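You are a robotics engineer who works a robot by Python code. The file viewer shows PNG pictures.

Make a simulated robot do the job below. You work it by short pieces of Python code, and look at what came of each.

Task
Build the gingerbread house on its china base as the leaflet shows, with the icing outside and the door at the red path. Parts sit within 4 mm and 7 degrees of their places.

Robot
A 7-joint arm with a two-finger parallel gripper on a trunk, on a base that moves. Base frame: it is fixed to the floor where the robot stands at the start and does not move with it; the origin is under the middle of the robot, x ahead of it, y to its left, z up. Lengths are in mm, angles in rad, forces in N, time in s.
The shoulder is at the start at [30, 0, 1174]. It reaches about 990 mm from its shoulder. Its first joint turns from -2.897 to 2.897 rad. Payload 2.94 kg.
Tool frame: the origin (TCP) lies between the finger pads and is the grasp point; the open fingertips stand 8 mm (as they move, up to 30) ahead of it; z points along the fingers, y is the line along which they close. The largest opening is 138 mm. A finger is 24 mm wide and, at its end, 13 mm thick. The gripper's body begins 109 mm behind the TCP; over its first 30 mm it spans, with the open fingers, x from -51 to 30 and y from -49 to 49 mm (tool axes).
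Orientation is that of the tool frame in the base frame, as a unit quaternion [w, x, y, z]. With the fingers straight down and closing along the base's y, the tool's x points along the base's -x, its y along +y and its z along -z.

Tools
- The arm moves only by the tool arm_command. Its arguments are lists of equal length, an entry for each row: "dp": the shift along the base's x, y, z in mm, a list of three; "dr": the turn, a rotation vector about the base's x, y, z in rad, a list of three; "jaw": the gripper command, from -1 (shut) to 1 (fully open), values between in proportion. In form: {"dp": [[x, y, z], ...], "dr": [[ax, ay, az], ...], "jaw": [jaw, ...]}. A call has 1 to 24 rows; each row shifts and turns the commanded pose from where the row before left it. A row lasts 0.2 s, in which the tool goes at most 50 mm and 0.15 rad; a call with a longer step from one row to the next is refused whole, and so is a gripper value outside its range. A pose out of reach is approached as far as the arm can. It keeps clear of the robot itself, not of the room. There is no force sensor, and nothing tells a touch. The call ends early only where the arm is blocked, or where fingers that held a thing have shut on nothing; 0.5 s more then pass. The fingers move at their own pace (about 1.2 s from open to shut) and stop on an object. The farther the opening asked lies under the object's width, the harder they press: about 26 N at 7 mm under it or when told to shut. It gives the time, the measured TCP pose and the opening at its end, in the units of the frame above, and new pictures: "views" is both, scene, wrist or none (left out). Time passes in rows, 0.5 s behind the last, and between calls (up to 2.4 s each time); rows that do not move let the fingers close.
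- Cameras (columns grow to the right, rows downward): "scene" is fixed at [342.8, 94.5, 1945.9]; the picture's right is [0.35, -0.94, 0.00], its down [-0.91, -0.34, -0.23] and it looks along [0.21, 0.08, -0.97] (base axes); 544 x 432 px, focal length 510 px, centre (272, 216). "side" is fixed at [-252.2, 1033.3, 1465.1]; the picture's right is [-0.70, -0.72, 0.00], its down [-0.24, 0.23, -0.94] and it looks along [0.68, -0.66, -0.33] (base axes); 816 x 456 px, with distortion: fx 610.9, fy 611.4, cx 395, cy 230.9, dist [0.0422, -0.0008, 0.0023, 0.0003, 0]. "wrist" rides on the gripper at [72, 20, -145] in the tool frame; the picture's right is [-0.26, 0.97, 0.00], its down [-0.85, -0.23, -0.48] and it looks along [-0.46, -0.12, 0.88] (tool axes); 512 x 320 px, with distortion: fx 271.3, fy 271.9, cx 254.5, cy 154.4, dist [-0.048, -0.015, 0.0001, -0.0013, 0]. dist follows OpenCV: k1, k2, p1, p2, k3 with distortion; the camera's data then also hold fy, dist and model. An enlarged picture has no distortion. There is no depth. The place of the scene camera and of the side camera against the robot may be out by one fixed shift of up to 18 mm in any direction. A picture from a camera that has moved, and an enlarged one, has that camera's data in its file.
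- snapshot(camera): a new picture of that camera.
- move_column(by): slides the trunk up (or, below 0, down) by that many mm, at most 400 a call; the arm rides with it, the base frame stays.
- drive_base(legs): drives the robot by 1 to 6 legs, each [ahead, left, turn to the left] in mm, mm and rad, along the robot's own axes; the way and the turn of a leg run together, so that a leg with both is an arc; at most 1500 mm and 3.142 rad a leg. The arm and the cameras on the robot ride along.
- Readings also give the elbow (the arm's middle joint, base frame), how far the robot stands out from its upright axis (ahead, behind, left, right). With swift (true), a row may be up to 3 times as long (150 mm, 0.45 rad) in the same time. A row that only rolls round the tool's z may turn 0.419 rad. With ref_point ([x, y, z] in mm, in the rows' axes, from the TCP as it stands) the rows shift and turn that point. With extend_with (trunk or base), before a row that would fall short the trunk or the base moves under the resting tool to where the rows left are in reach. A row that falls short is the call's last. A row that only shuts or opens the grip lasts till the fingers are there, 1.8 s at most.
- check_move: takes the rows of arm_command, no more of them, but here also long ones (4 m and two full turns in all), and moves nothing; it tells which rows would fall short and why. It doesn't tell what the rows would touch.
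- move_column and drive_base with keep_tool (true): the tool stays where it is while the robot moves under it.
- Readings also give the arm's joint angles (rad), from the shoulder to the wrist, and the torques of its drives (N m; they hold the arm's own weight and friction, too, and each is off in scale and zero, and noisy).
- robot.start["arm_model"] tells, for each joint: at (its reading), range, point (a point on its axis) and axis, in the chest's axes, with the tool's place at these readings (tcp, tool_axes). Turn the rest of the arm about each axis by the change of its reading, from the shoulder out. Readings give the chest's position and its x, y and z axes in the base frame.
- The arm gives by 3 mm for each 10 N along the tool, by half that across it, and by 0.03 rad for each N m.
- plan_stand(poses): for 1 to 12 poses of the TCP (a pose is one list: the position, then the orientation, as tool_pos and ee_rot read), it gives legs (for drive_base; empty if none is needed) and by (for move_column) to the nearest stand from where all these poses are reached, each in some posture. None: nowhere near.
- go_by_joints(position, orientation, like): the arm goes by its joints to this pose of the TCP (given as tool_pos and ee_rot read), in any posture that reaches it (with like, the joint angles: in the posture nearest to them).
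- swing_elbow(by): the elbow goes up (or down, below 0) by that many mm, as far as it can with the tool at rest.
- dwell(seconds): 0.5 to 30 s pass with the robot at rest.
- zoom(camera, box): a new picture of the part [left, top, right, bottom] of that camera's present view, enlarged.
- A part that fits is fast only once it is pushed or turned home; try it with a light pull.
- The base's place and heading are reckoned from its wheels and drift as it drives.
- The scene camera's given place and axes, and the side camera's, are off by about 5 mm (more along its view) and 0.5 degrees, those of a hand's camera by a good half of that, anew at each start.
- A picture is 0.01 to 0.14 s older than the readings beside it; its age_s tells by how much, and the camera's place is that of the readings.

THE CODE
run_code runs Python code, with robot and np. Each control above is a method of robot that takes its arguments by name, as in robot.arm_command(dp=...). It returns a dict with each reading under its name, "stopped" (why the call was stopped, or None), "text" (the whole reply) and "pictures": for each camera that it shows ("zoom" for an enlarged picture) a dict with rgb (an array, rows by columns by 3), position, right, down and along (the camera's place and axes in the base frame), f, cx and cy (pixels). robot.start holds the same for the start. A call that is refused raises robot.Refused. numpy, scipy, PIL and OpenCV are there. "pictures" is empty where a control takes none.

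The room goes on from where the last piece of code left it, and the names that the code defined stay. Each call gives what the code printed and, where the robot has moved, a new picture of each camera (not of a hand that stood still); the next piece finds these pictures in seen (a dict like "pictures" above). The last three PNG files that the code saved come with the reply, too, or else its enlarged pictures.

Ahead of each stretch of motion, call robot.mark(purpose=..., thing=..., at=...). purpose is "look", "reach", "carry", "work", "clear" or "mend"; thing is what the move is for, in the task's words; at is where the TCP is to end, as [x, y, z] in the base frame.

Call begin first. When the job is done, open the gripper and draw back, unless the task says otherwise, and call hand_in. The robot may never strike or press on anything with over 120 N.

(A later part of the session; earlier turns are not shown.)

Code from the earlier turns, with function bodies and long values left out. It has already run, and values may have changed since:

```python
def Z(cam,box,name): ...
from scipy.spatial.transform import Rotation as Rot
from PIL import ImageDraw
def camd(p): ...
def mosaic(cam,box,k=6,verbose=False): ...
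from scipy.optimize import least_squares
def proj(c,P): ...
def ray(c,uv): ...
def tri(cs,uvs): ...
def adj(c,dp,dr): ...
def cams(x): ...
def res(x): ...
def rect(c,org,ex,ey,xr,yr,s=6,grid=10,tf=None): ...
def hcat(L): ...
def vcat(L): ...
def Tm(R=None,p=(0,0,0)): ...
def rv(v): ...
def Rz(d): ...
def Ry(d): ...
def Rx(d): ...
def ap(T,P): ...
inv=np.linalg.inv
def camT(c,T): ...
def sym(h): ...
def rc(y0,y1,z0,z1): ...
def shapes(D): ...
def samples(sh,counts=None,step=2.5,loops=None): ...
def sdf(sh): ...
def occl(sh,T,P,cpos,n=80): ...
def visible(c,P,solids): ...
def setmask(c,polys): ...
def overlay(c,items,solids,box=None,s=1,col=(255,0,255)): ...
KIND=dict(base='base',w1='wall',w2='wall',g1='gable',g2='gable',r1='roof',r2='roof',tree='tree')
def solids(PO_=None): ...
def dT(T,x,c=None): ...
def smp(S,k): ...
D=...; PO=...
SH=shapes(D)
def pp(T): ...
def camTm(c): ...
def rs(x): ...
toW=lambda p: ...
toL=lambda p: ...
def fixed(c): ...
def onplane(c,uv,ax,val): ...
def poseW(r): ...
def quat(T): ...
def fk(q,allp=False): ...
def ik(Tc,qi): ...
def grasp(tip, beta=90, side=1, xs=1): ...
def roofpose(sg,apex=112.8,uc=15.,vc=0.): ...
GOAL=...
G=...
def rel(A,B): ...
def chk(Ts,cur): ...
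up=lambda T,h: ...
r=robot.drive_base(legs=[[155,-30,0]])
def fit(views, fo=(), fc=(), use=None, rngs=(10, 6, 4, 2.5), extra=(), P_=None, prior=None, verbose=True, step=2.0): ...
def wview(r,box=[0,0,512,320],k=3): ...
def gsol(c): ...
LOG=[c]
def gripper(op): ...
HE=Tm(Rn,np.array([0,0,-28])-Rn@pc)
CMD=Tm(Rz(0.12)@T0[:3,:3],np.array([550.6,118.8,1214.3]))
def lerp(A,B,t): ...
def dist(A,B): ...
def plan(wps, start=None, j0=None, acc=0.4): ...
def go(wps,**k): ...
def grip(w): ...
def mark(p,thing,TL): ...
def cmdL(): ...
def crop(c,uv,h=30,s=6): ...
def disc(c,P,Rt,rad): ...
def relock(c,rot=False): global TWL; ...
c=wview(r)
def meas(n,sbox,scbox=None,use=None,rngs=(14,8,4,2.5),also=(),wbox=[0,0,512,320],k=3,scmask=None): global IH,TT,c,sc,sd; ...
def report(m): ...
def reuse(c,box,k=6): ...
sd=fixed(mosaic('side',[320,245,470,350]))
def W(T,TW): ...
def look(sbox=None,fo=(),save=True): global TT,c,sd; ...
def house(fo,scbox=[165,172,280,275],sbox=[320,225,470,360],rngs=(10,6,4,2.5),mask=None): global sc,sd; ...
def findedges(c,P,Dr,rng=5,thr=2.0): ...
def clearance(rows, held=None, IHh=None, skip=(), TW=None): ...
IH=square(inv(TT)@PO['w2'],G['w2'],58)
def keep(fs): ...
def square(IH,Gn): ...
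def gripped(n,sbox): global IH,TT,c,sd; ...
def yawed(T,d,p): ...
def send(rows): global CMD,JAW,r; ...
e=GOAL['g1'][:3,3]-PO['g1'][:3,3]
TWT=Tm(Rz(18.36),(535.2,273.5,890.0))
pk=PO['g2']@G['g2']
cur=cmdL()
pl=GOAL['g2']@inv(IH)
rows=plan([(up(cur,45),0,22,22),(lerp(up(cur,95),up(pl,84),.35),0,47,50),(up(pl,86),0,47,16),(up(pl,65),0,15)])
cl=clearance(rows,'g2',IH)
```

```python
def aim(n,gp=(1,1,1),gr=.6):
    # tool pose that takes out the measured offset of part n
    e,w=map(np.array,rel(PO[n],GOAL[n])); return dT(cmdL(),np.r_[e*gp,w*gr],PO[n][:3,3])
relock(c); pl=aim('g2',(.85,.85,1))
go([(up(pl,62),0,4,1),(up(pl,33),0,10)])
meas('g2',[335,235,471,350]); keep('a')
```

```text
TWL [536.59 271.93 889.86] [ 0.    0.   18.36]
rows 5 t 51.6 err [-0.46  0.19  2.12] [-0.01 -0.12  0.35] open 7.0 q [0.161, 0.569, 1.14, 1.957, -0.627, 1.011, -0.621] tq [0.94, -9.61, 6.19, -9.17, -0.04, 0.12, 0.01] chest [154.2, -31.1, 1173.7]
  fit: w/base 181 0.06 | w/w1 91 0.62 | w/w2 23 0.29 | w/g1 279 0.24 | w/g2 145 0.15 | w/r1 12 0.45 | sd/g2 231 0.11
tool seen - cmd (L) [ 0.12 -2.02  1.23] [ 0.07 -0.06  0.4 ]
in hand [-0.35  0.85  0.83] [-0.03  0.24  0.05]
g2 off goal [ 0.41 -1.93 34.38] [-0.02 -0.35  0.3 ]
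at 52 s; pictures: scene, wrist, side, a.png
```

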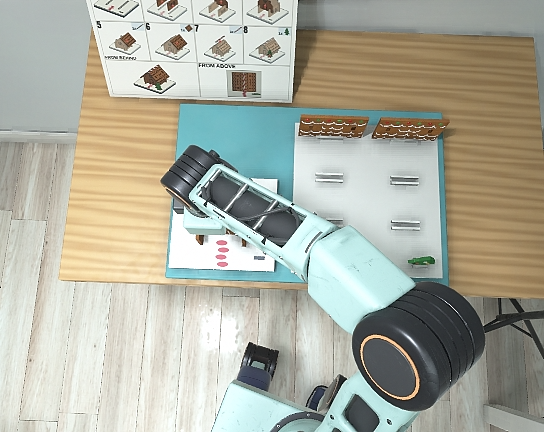

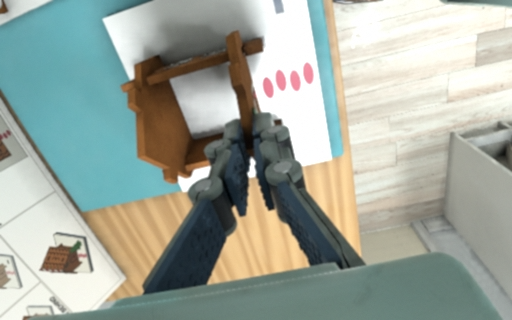

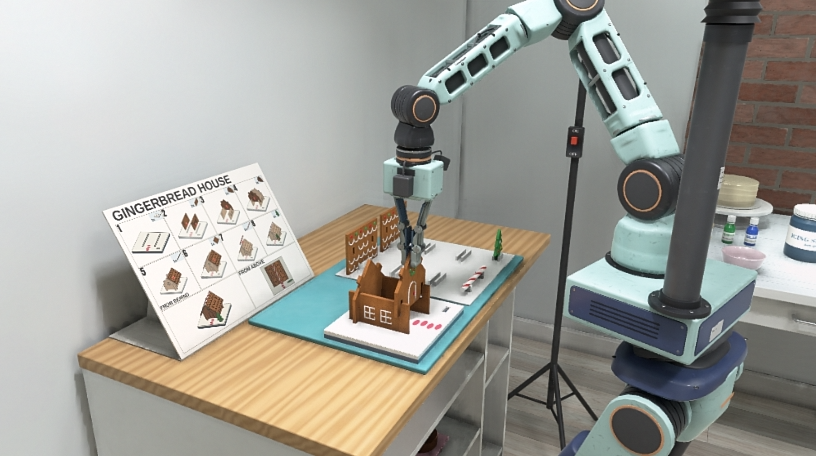

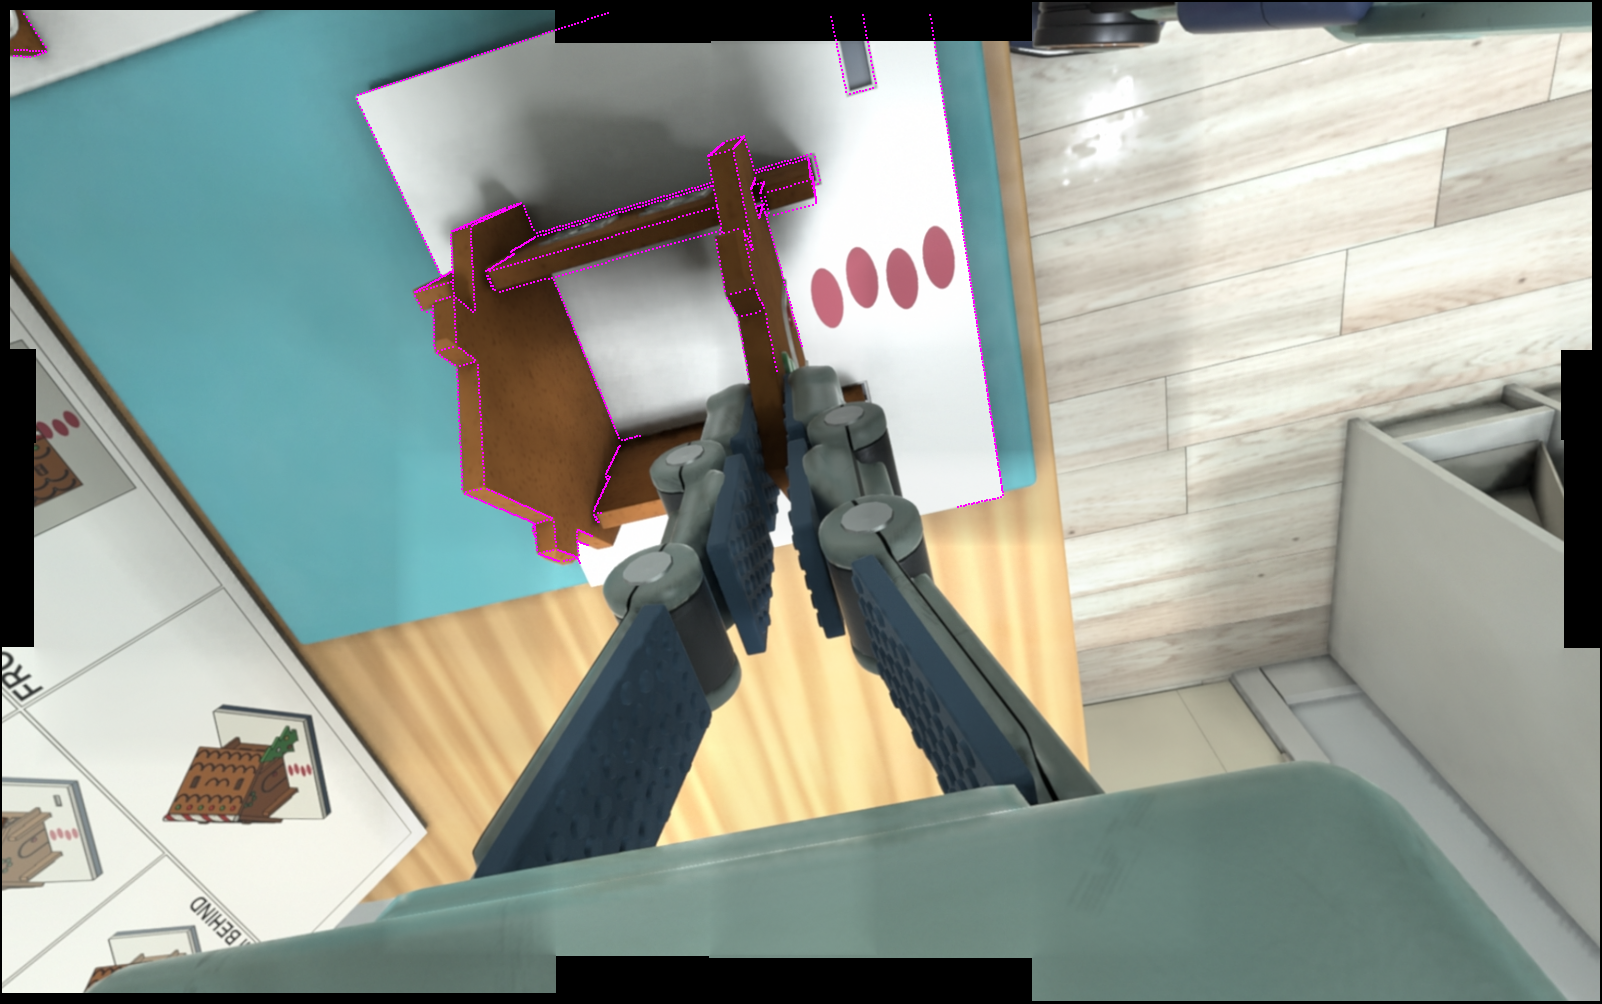

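```python
sc=fixed(mosaic('scene',[175,190,265,262]))
PO.update(fit({'w':c,'sd':sd,'sc':sc},fo=['g2','w1','w2'],fc=['w'],extra=gsol(c),rngs=(6,4,2.5)))
for m in('g2','w1','w2'): report(m)
for m,y in(('w1',45),('w2',-45)): print(m,'front notch bottom, top',ap(PO[m],[[0,y,37],[0,y,67]]))
print('gable slots',ap(PO['g2'],[[0,-45,0],[0,45,0],[0,-45,30],[0,45,30]]))
overlay(sd,solids(),solids()+gsol(c),s=1.5).save('b.png')
```

```text
fit: w/base 176 0.06 | w/w1 164 0.10 | w/w2 22 0.25 | w/g1 281 0.24 | w/g2 143 0.14 | w/r1 14 0.43 | sd/w1 116 0.09 | sd/w2 209 0.24 | sd/g2 230 0.11 | sc/w1 76 0.09 | sc/w2 71 0.14 | sc/g2 5 0.11
g2 off goal [ 0.43 -1.96 34.35] [-0.01 -0.34  0.3 ]
w1 off goal [0.22 0.13 0.08] [1.28 0.05 0.47]
w2 off goal [ 0.43  0.54 -0.06] [-0.01 -0.01  0.01]
w1 front notch bottom, top [[-29.74 -46.06  29.61]
 [-29.71 -46.72  59.6 ]]
w2 front notch bottom, top [[-29.58  45.54  29.43]
 [-29.58  45.54  59.43]]
gable slots [[-28.74 -46.71  34.66]
 [-29.21  43.29  34.65]
 [-28.92 -46.71  64.66]
 [-29.39  43.29  64.64]]
at 52 s; pictures: b.png
```

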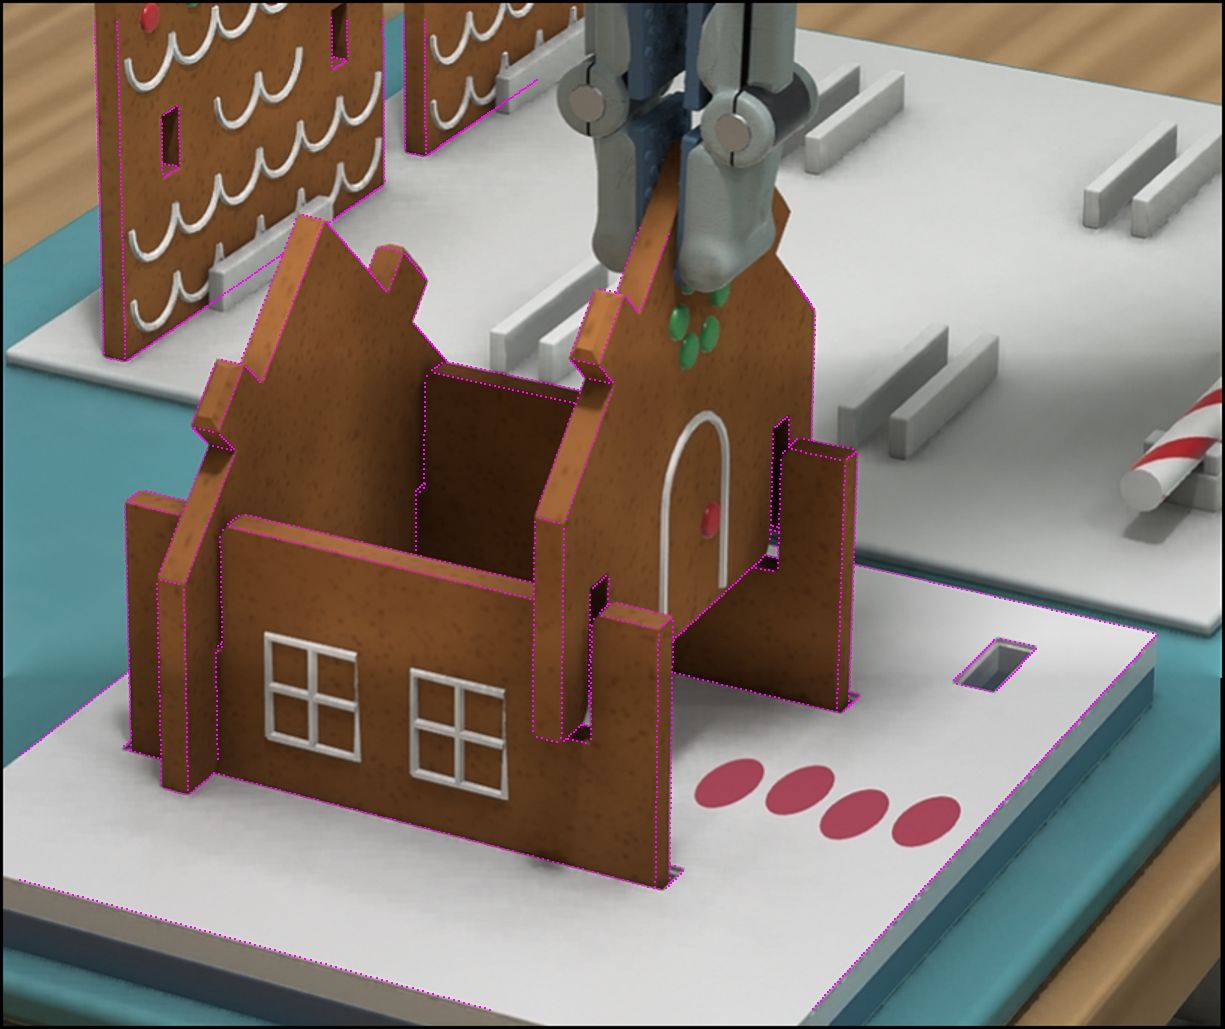

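```python
GOAL['g2']=Tm(Rz(0),(-29.55,0.1,0.3))
relock(c); pl=aim('g2',(1,.85,1),.7)
go([(up(pl,33),0,2,.5),(up(pl,26),0,3.5,1),(up(pl,3),0,8,1),(up(pl,-0.7),0,3)])
meas('g2',[335,245,471,350],[175,190,265,262],also=['w1','w2']); keep('b')
```

```text
TWL [535.79 273.81 888.62] [ 0.    0.   18.36]
rows 8 t 53.4 err [ 1.02 -0.22  1.07] [-0.02  0.13  0.24] open 7.0 q [0.098, 0.628, 1.065, 1.972, -0.682, 0.955, -0.574] tq [1.74, -10.23, 4.48, -8.06, -0.57, -0.09, 0.06] chest [153.9, -31.2, 1173.7]
  fit: w/base 174 0.08 | w/w1 189 0.15 | w/w2 20 0.25 | w/g1 284 0.20 | w/g2 101 0.16 | sd/w1 120 0.18 | sd/w2 215 0.25 | sd/g2 183 0.13 | sc/w1 83 0.13 | sc/w2 61 0.17 | sc/g2 18 0.08
tool seen - cmd (L) [1.46 0.74 1.11] [0.07 0.41 0.24]
in hand [-0.36  0.88  0.69] [0.04 0.26 0.13]
g2 off goal [0.58 0.53 0.3 ] [0.06 0.37 0.  ]
w1 off goal [ 0.59  0.28 -0.07] [0.09 0.1  0.15]
w2 off goal [0.64 0.38 0.19] [0.02 0.24 0.13]
at 53 s; pictures: scene, wrist, side, b.png
```

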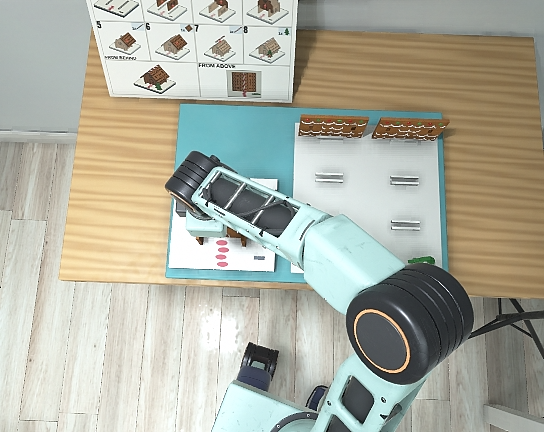

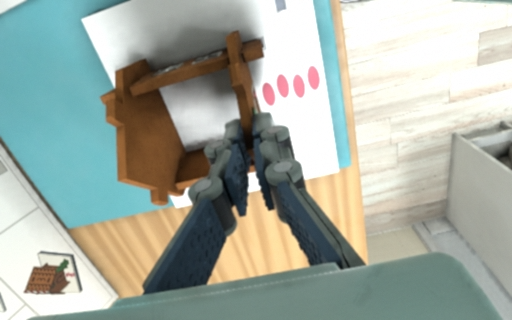

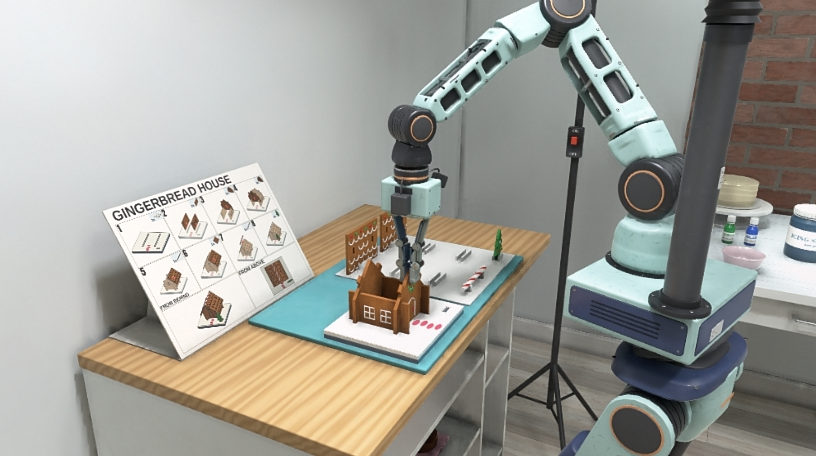

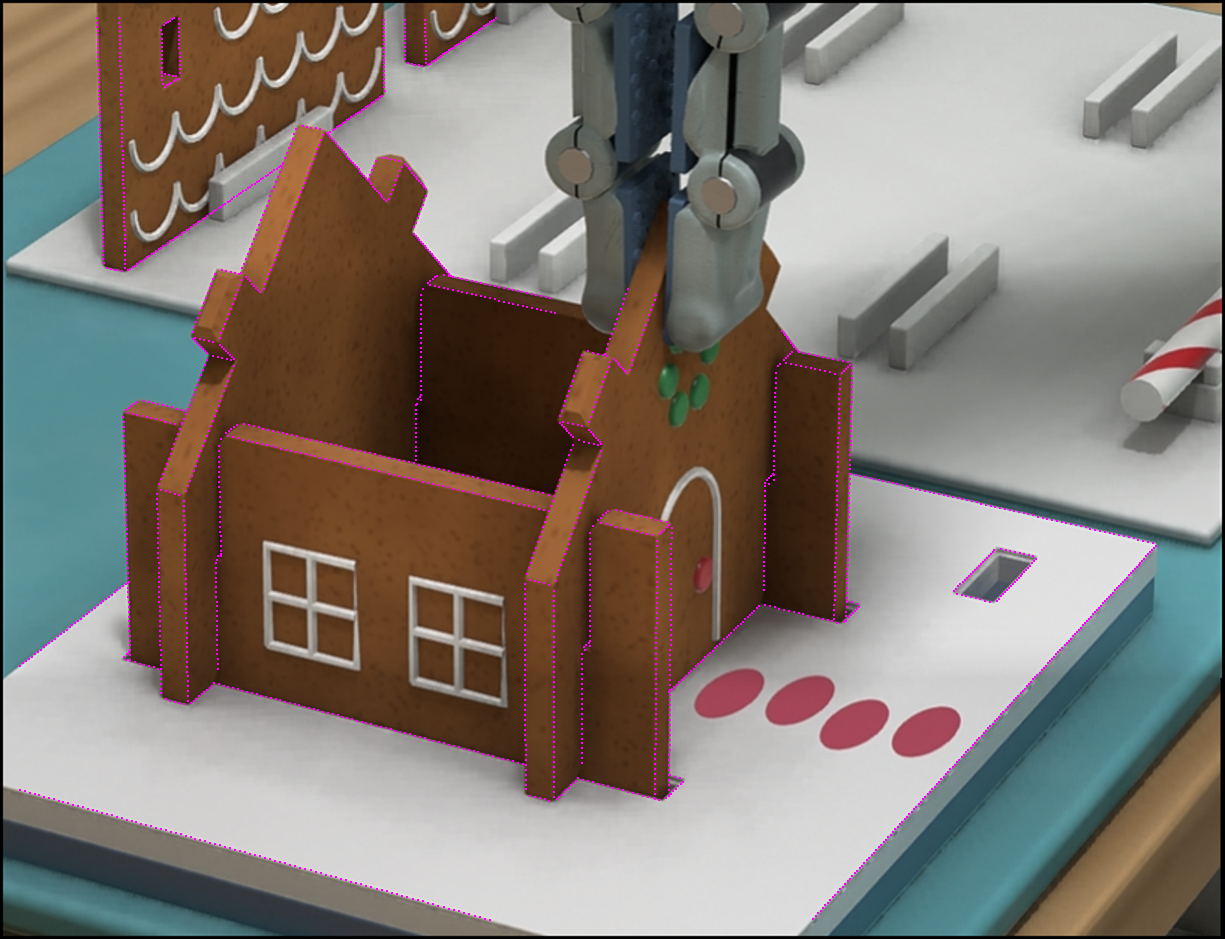

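```python
cur=cmdL()
mark('clear','door gable',up(cur,50)); grip(26)
TWL=Tm(Rz(18.36),(534.5,272.5,890.5)); cur=cmdL()
G['r2']=grasp((0,0,74),xs=-1)
pk=PO['r2']@G['r2']
rows=plan([(up(cur,58),28,25,28),(up(pk,66),30,47,30),(up(pk,9),28,20)])
cl=clearance(rows); print(cl); assert min(x[1] for x in cl)>6
print(chk([T for T,j in rows]+[TWL@pk],CMD))
mark('reach','first roof panel',pk); send(rows)
look(); house(['w1','w2','g1','g2'],scbox=[165,160,280,275])
def tabs(sg):
    q=np.sqrt(.5); o=[]
    for m,s_ in(('g2',sg),('g1',-sg)): o.append(ap(PO[m],[[0,s_*(D['ts']+h)*q,D['gA']+(h-D['ts'])*q] for h in(0,D['th'])]))
    return np.array(o)
print(tabs(1),tabs(-1))
```

```text
rows 1 t 54.1 err [ 0.32 -0.72  0.37] [-0.02  0.13  0.24] open 25.9 q [0.096, 0.63, 1.063, 1.972, -0.684, 0.953, -0.574] tq [1.33, -10.54, 6.43, -7.89, -0.02, -0.1, 0.07] chest [154.2, -31.1, 1173.6]
[(None, 9), (None, 9), (None, 20), (None, 39), (None, 55), (None, 81), (None, 111), (None, 89), (None, 69), (None, 51), (None, 39), (None, 37), (None, 28), (None, 13), (None, 12), (None, 12)]
every row is in reach
rows 16 t 57.8 err [0.18 0.04 1.08] [-0.5   0.05  0.42] open 29.0 q [0.309, 1.169, 0.89, 0.815, -0.817, 1.419, -1.593] tq [1.71, -19.74, 6.25, -8.13, -0.04, -0.11, 0.1] chest [154.2, -31.1, 1173.0]
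  fit: w/r1 82 0.60 | w/r2 341 0.50
tool seen - cmd (L) [ 0.06 -0.12  1.36] [-0.69  1.28  0.22]
  fit: sd/w1 160 0.18 | sd/w2 193 0.19 | sd/g1 235 0.15 | sd/g2 253 0.14 | sc/w1 248 0.09 | sc/w2 199 0.08 | sc/g1 317 0.12 | sc/g2 319 0.14
w1 off goal [ 0.68  0.19 -0.21] [-0.09  0.02  0.13]
w2 off goal [ 0.63  0.28 -0.12] [-0.12  0.01  0.14]
g1 off goal [ 0.37 -0.33  0.28] [-0.04 -0.04 -0.07]
g2 off goal [0.49 0.13 0.06] [-0.01  0.   -0.01]
[[[-29.04  34.09  79.17]
  [-29.04  41.45  86.53]]

 [[ 60.96  33.85  79.08]
  [ 60.97  41.21  86.43]]] [[[-29.06 -33.6   79.19]
  [-29.06 -40.96  86.55]]

 [[ 60.88 -33.84  79.12]
  [ 60.87 -41.2   86.49]]]
at 58 s; pictures: scene, wrist, side, a.png, b.png
```

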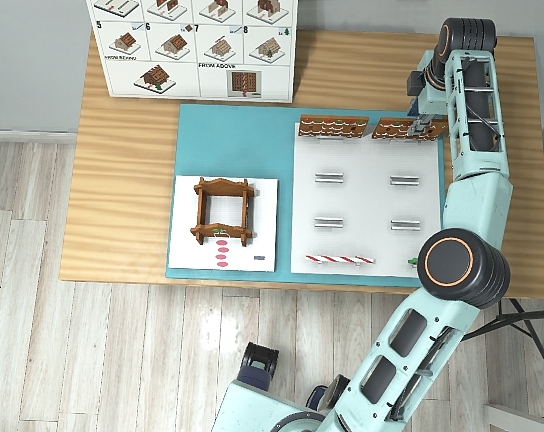

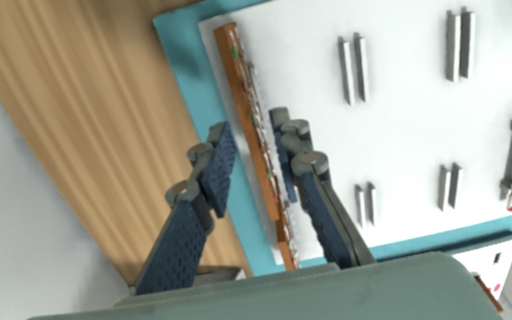

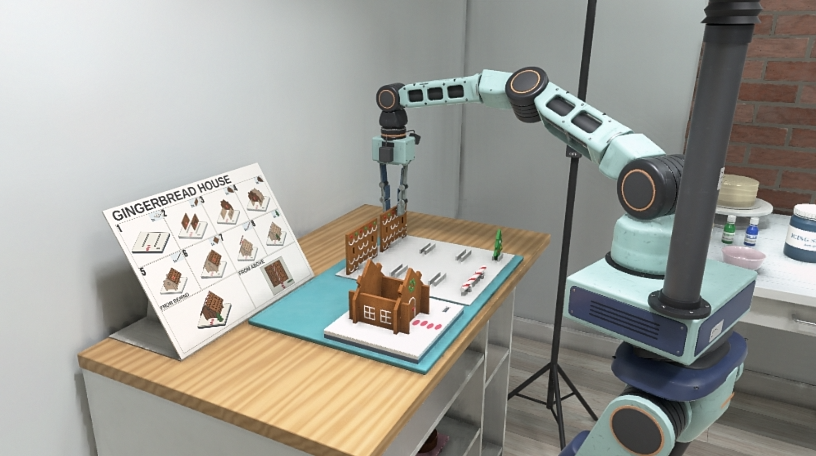

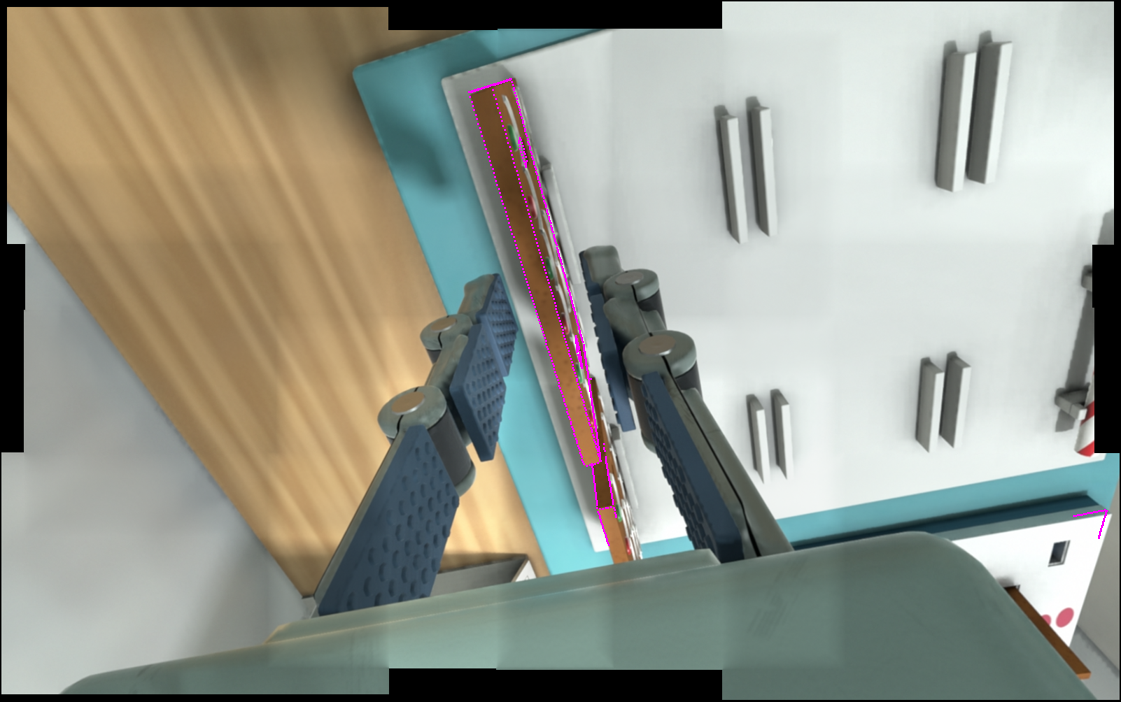

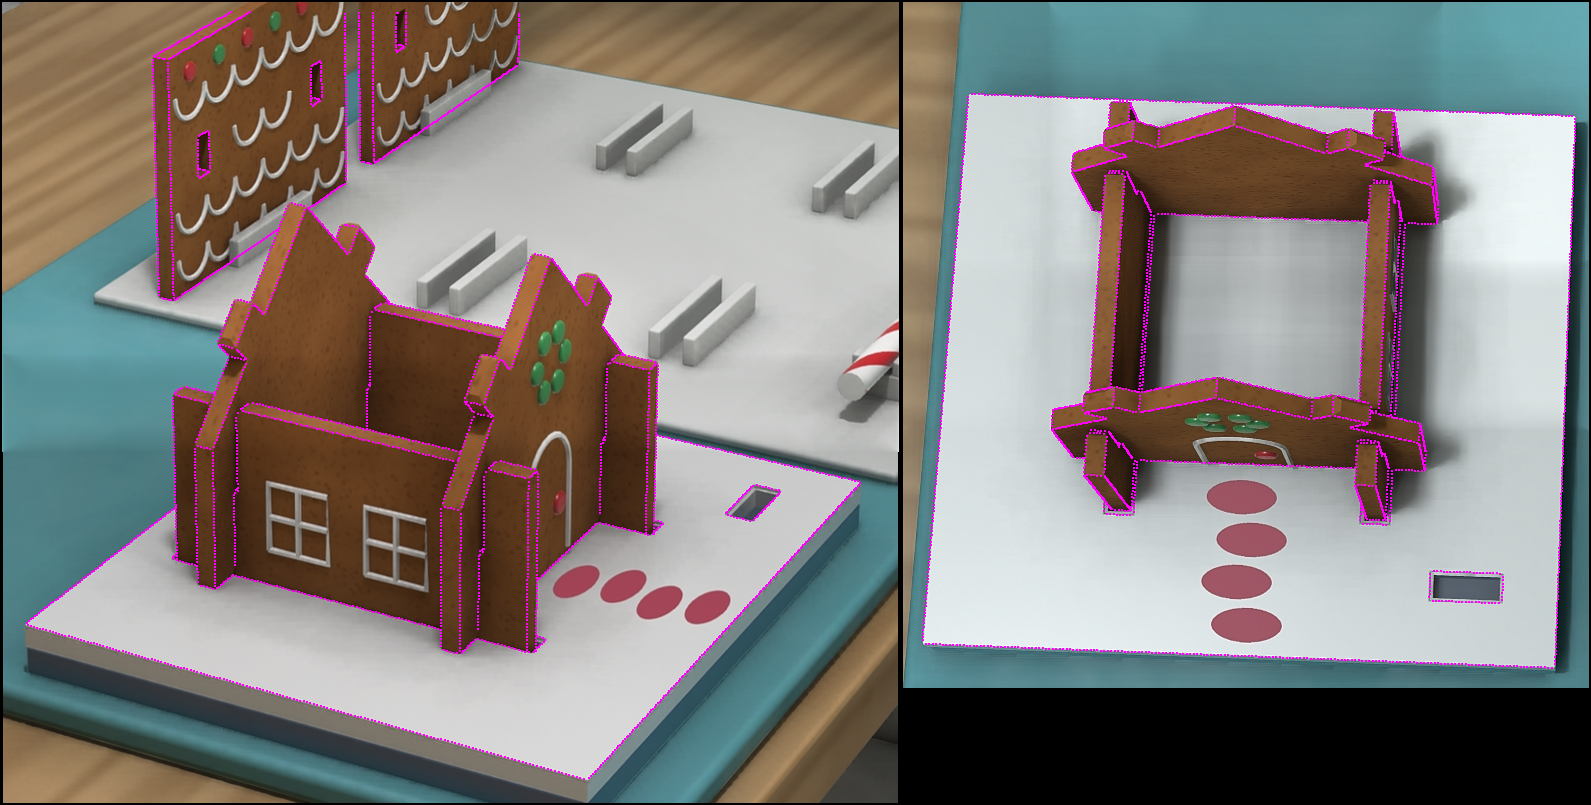

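```python
def fitT(c,use=None,rngs=(15,8,4,2.5)):
    # orientation from the arm's reading, position from the picture
    Rr=Rz(-18.36)@c['TW'][:3,:3]; TT=camTm(c)@inv(HE); p=ap(TT,[0,0,28]); T=Tm(Rr,p-Rr@[0,0,28])@HE; c['pos']=T[:3,3]; c['R']=T[:3,:3].T
    R0=c['R'].copy()
    for rng in rngs:
        M=[]; so=solids()+gsol(c)
        for n in use or PO:
            P,Dr=samples(SH[KIND[n]],step=2,loops=[0])[:2]; Pw=ap(PO[n],P); idx=np.where(visible(c,Pw,so)&(Pw[:,2]>-1))[0]
            if len(idx)==0: continue
            ok,uv,nn,w=findedges(c,Pw[idx],Dr[idx]@PO[n][:3,:3].T,rng); M.append((Pw[idx[ok]],uv[ok],nn[ok],w[ok]))
        def rs(x):
            cc=adj(c,x[:3],x[3:]/300); return np.concatenate([((proj(cc,P)-uv)*nn).sum(1)*w for P,uv,nn,w in M]+[Rot.from_matrix(cc['R']@R0.T).as_rotvec()/0.004]*25)
        s=least_squares(rs,np.zeros(6),loss='cauchy',f_scale=rng/4); c.update(adj(c,s.x[:3],s.x[3:]/300))
    TT=camTm(c)@inv(HE); print('med',np.median(abs(s.fun)),'tool seen - cmd (L)',TT[:3,3]-cmdL()[:3,3],np.degrees(rel(cmdL(),TT)[1])); return TT
TT=fitT(c)
sd=fixed(mosaic('side',[330,170,466,246])); 
pinsT=np.array([[12,28.3,-8.2],[12,-28.3,-8.2],[-12,28.3,-8.2],[-12,-28.3,-8.2],[-12,29.2,-48.5],[-12,-29.2,-48.5]])
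I=overlay(sd,solids(),solids(),s=2); d=ImageDraw.Draw(I)
for u in proj(sd,ap(TT,pinsT))*2: d.ellipse([u[0]-3,u[1]-3,u[0]+3,u[1]+3],fill=(255,0,0))
I.save('a.png')
cc=LOG[2]; idn=lambda p:p
hcat([rect(cc,[106.64,-223.06,-12.78+D['gA']],[0,q_*np.sqrt(.5),-np.sqrt(.5)],[0,q_*np.sqrt(.5),np.sqrt(.5)],(30,66),(-6,20),s=22,grid=4,tf=idn) for q_ in(1,-1)]).save('b.png')
```

```text
med 0.24402408854679675 tool seen - cmd (L) [-0.26 -0.7   1.98] [-0.37  0.29  0.36]
at 58 s; pictures: a.png, b.png
```

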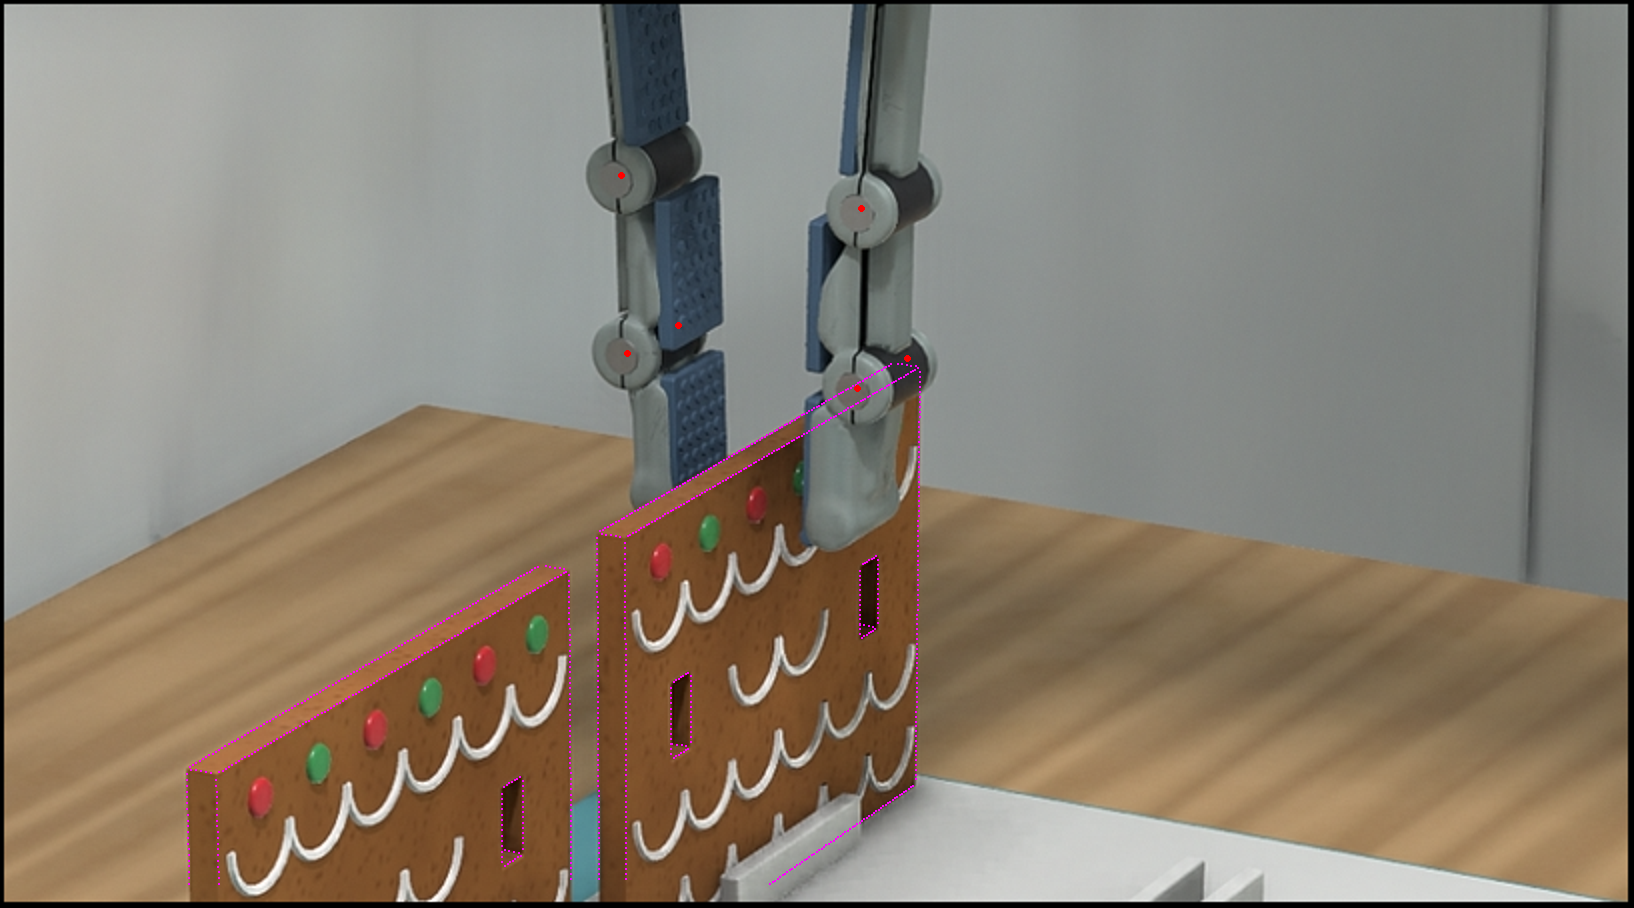

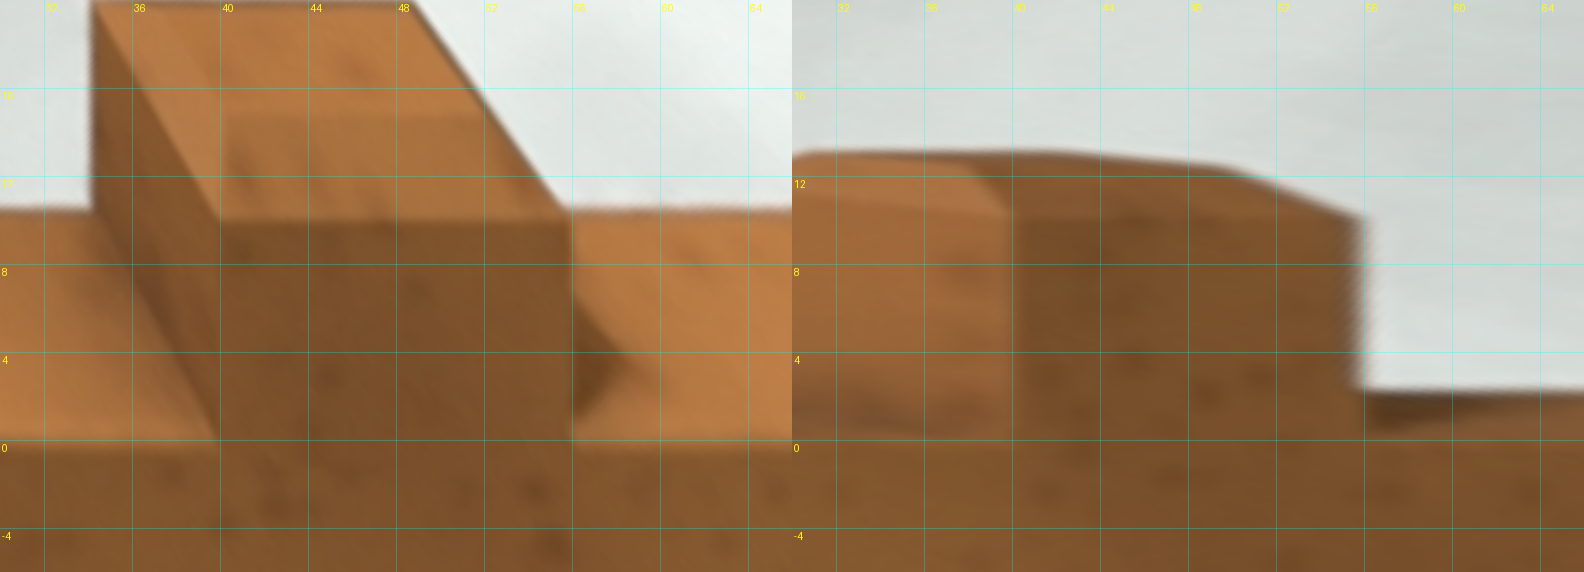

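```python
TWL=TWL@Tm(p=(-0.1,0,-1.5))
go([(pk,22,8)]); grip(0)
print(r['opening'])
c=wview(r); T=cmdL()@HE; c['pos']=T[:3,3]; c['R']=T[:3,:3].T
sd=fixed(mosaic('side',[330,185,466,261])); sc=fixed(mosaic('scene',[365,95,456,167]))
PO.update(fit({'sd':sd,'sc':sc},fo=['r2'],use=['r2'],extra=gsol(c),rngs=(8,4,2.5))); print(pp(PO['r2']))
TT=fitT(c); print('in hand',pp(G['r2']@inv(TT)@PO['r2'])); IH=square(inv(TT)@PO['r2'],G['r2'])
assert 4<r['opening']<11
def roofgoal(sg):
    t=tabs(sg)[:,0]; yaw=np.degrees(np.arctan2(t[1,1]-t[0,1],t[1,0]-t[0,0])); R=Rz(-90*sg+yaw)@Ry(45)
    return Tm(R,t.mean(0)-R@np.array([3.5,0,D['hz']]))
GOAL['r2']=roofgoal(1); print(pp(GOAL['r2']))
TWL=Tm(Rz(18.36),(535.2,272.5,890.0)); cur=cmdL(); pl=GOAL['r2']@inv(IH)
nL=np.array([0,1,1])*np.sqrt(.5); sh=lambda T,v: Tm(p=v)@T
hi=sh(pl,(0,10,112)); mid=lerp(cur,hi,.35); mid[:3,3]=(110,-270,215)
rows=plan([(up(cur,38),0,20,16),(mid,0,47,50),(hi,0,47,30),(sh(pl,nL*42),0,35,14),(sh(pl,nL*18),0,14)])
cl=clearance(rows,'r2',IH); print(len(rows),cl); print(chk([T for T,j in rows],CMD))
```

```text
rows 2 t 58.5 err [0.37 0.47 0.58] [-0.5   0.05  0.42] open 21.9 q [0.309, 1.18, 0.883, 0.829, -0.819, 1.398, -1.588] tq [0.81, -19.28, 5.89, -8.0, -0.09, -0.12, 0.12] chest [154.3, -31.1, 1173.0]
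rows 1 t 59.3 err [0.57 1.97 0.78] [-0.5   0.05  0.42] open 7.3 q [0.307, 1.182, 0.881, 0.824, -0.819, 1.4, -1.59] tq [0.83, -19.85, 6.19, -8.22, -0.09, 0.01, 0.0] chest [154.3, -31.1, 1172.9]
7.3
  fit: sd/r2 255 0.10 | sc/r2 285 0.11
[ 209.79 -387.52  -12.82] [0.04 0.87 0.22]
med 0.1825114054675131 tool seen - cmd (L) [0.49 0.26 0.63] [-0.41  0.2   0.41]
in hand [-0.45  0.12 -0.68] [ 0.46  0.64 -0.22]
[16.07 74.31 43.73] [ 35.24  35.14 -85.07]
19 [(24, 79), (23, 78), (8, 65), (23, 57), (43, 72), (64, 99), (81, 120), (93, 133), (94, 143), (70, 141), (51, 124), (35, 107), (26, 90), (55, 82), (65, 72), (49, 50), (32, 33), (16, 26), (8, 26)]
every row is in reach
at 59 s; pictures: scene, wrist, side, 635_zoom.png, 636_zoom.png, 637_zoom.png
```

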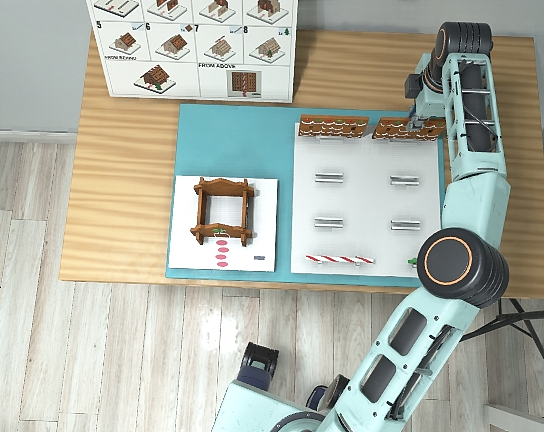

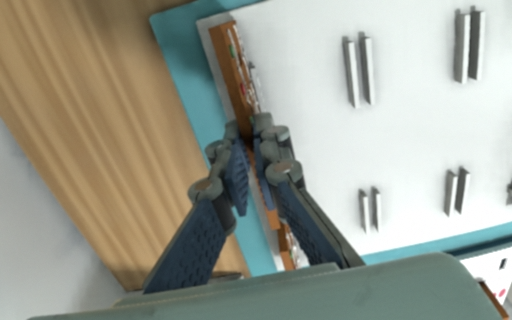

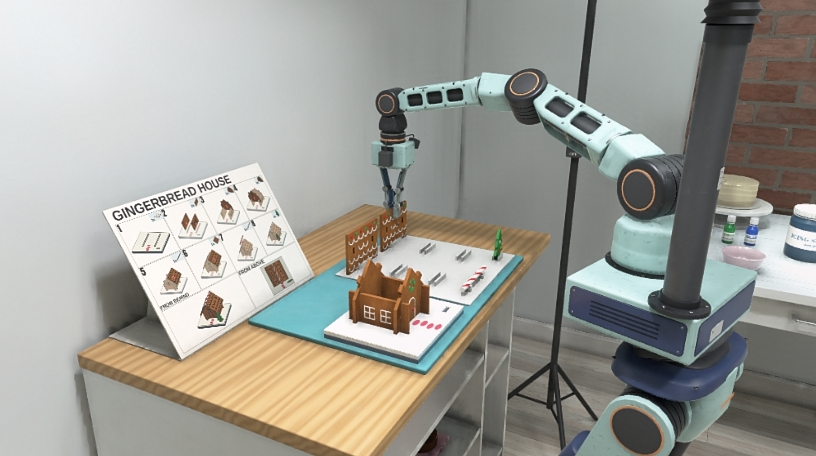

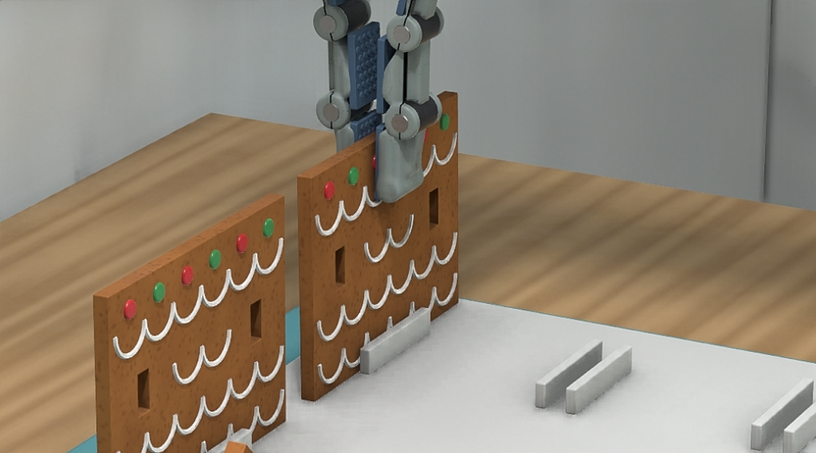

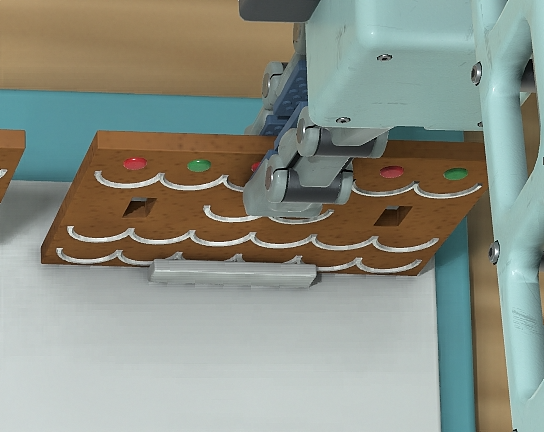

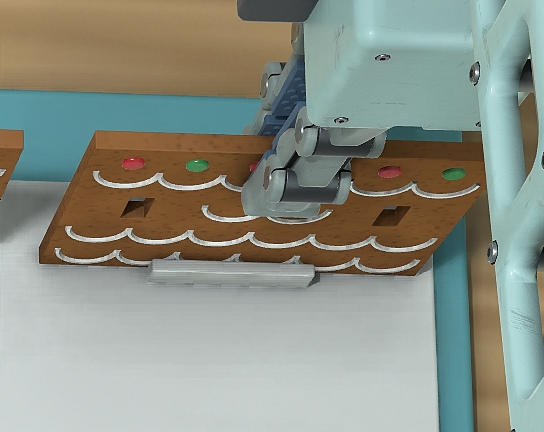

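```python
hi=sh(pl,(0,10,116)); m1=lerp(cur,hi,.12); m1[:3,3]=(135,-375,170); m2=lerp(cur,hi,.62); m2[:3,3]=(50,-190,235)
rows=plan([(up(cur,34),0,20,14),(m1,0,47,40),(m2,0,47,50),(hi,0,47,30),(sh(pl,nL*42),0,35,14),(sh(pl,nL*18),0,14)])
cl=clearance(rows,'r2',IH); print(len(rows),cl); assert min(x[0] for x in cl[:-2])>=20
mark('carry','first roof panel',pl); send(rows)
meas('r2',[315,235,460,350],[165,160,280,260])
def inroof(n):
    E=inv(GOAL[n])@PO[n]; print('holes off (out, along ridge, up slope):',[(ap(E,[3.5,y,D['hz']])-[3.5,y,D['hz']])*[-1,1,1] for y in(-45,45)],'rot',np.degrees(Rot.from_matrix(E[:3,:3]).as_rotvec()))
inroof('r2')
```

```text
19 [(24, 79), (23, 79), (28, 78), (54, 91), (72, 98), (82, 108), (93, 125), (105, 142), (111, 160), (93, 170), (73, 150), (53, 125), (37, 103), (59, 89), (68, 75), (51, 52), (32, 33), (16, 26), (8, 26)]
rows 19 t 63.5 err [-1.24 -0.79 -0.22] [-0.17  0.09  0.44] open 7.3 q [0.464, 0.796, 1.019, 1.97, 0.201, 0.653, -0.11] tq [0.68, -11.19, 8.21, -6.65, 0.82, 0.1, 0.12] chest [153.7, -30.8, 1173.9]
  fit: w/base 166 0.09 | w/w1 164 0.14 | w/w2 102 0.17 | w/g1 112 0.39 | w/g2 215 0.35 | w/r2 176 0.25 | sd/r2 388 0.22 | sc/r2 383 0.12
tool seen - cmd (L) [-2.12  0.37  0.03] [0.03 0.06 0.27]
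in hand [ 0.3  -0.03  0.8 ] [ 0.26 -0.12 -0.01]
r2 off goal [-2.67 11.56 13.32] [-0.54  0.21  0.4 ]
holes off (out, along ridge, up slope): [array([17.99, -2.3 ,  1.62]), array([18.2 , -2.3 ,  0.94])] rot [-0.43 -0.54  0.13]
at 64 s; pictures: scene, wrist, side, a.png, b.png, c.png
```

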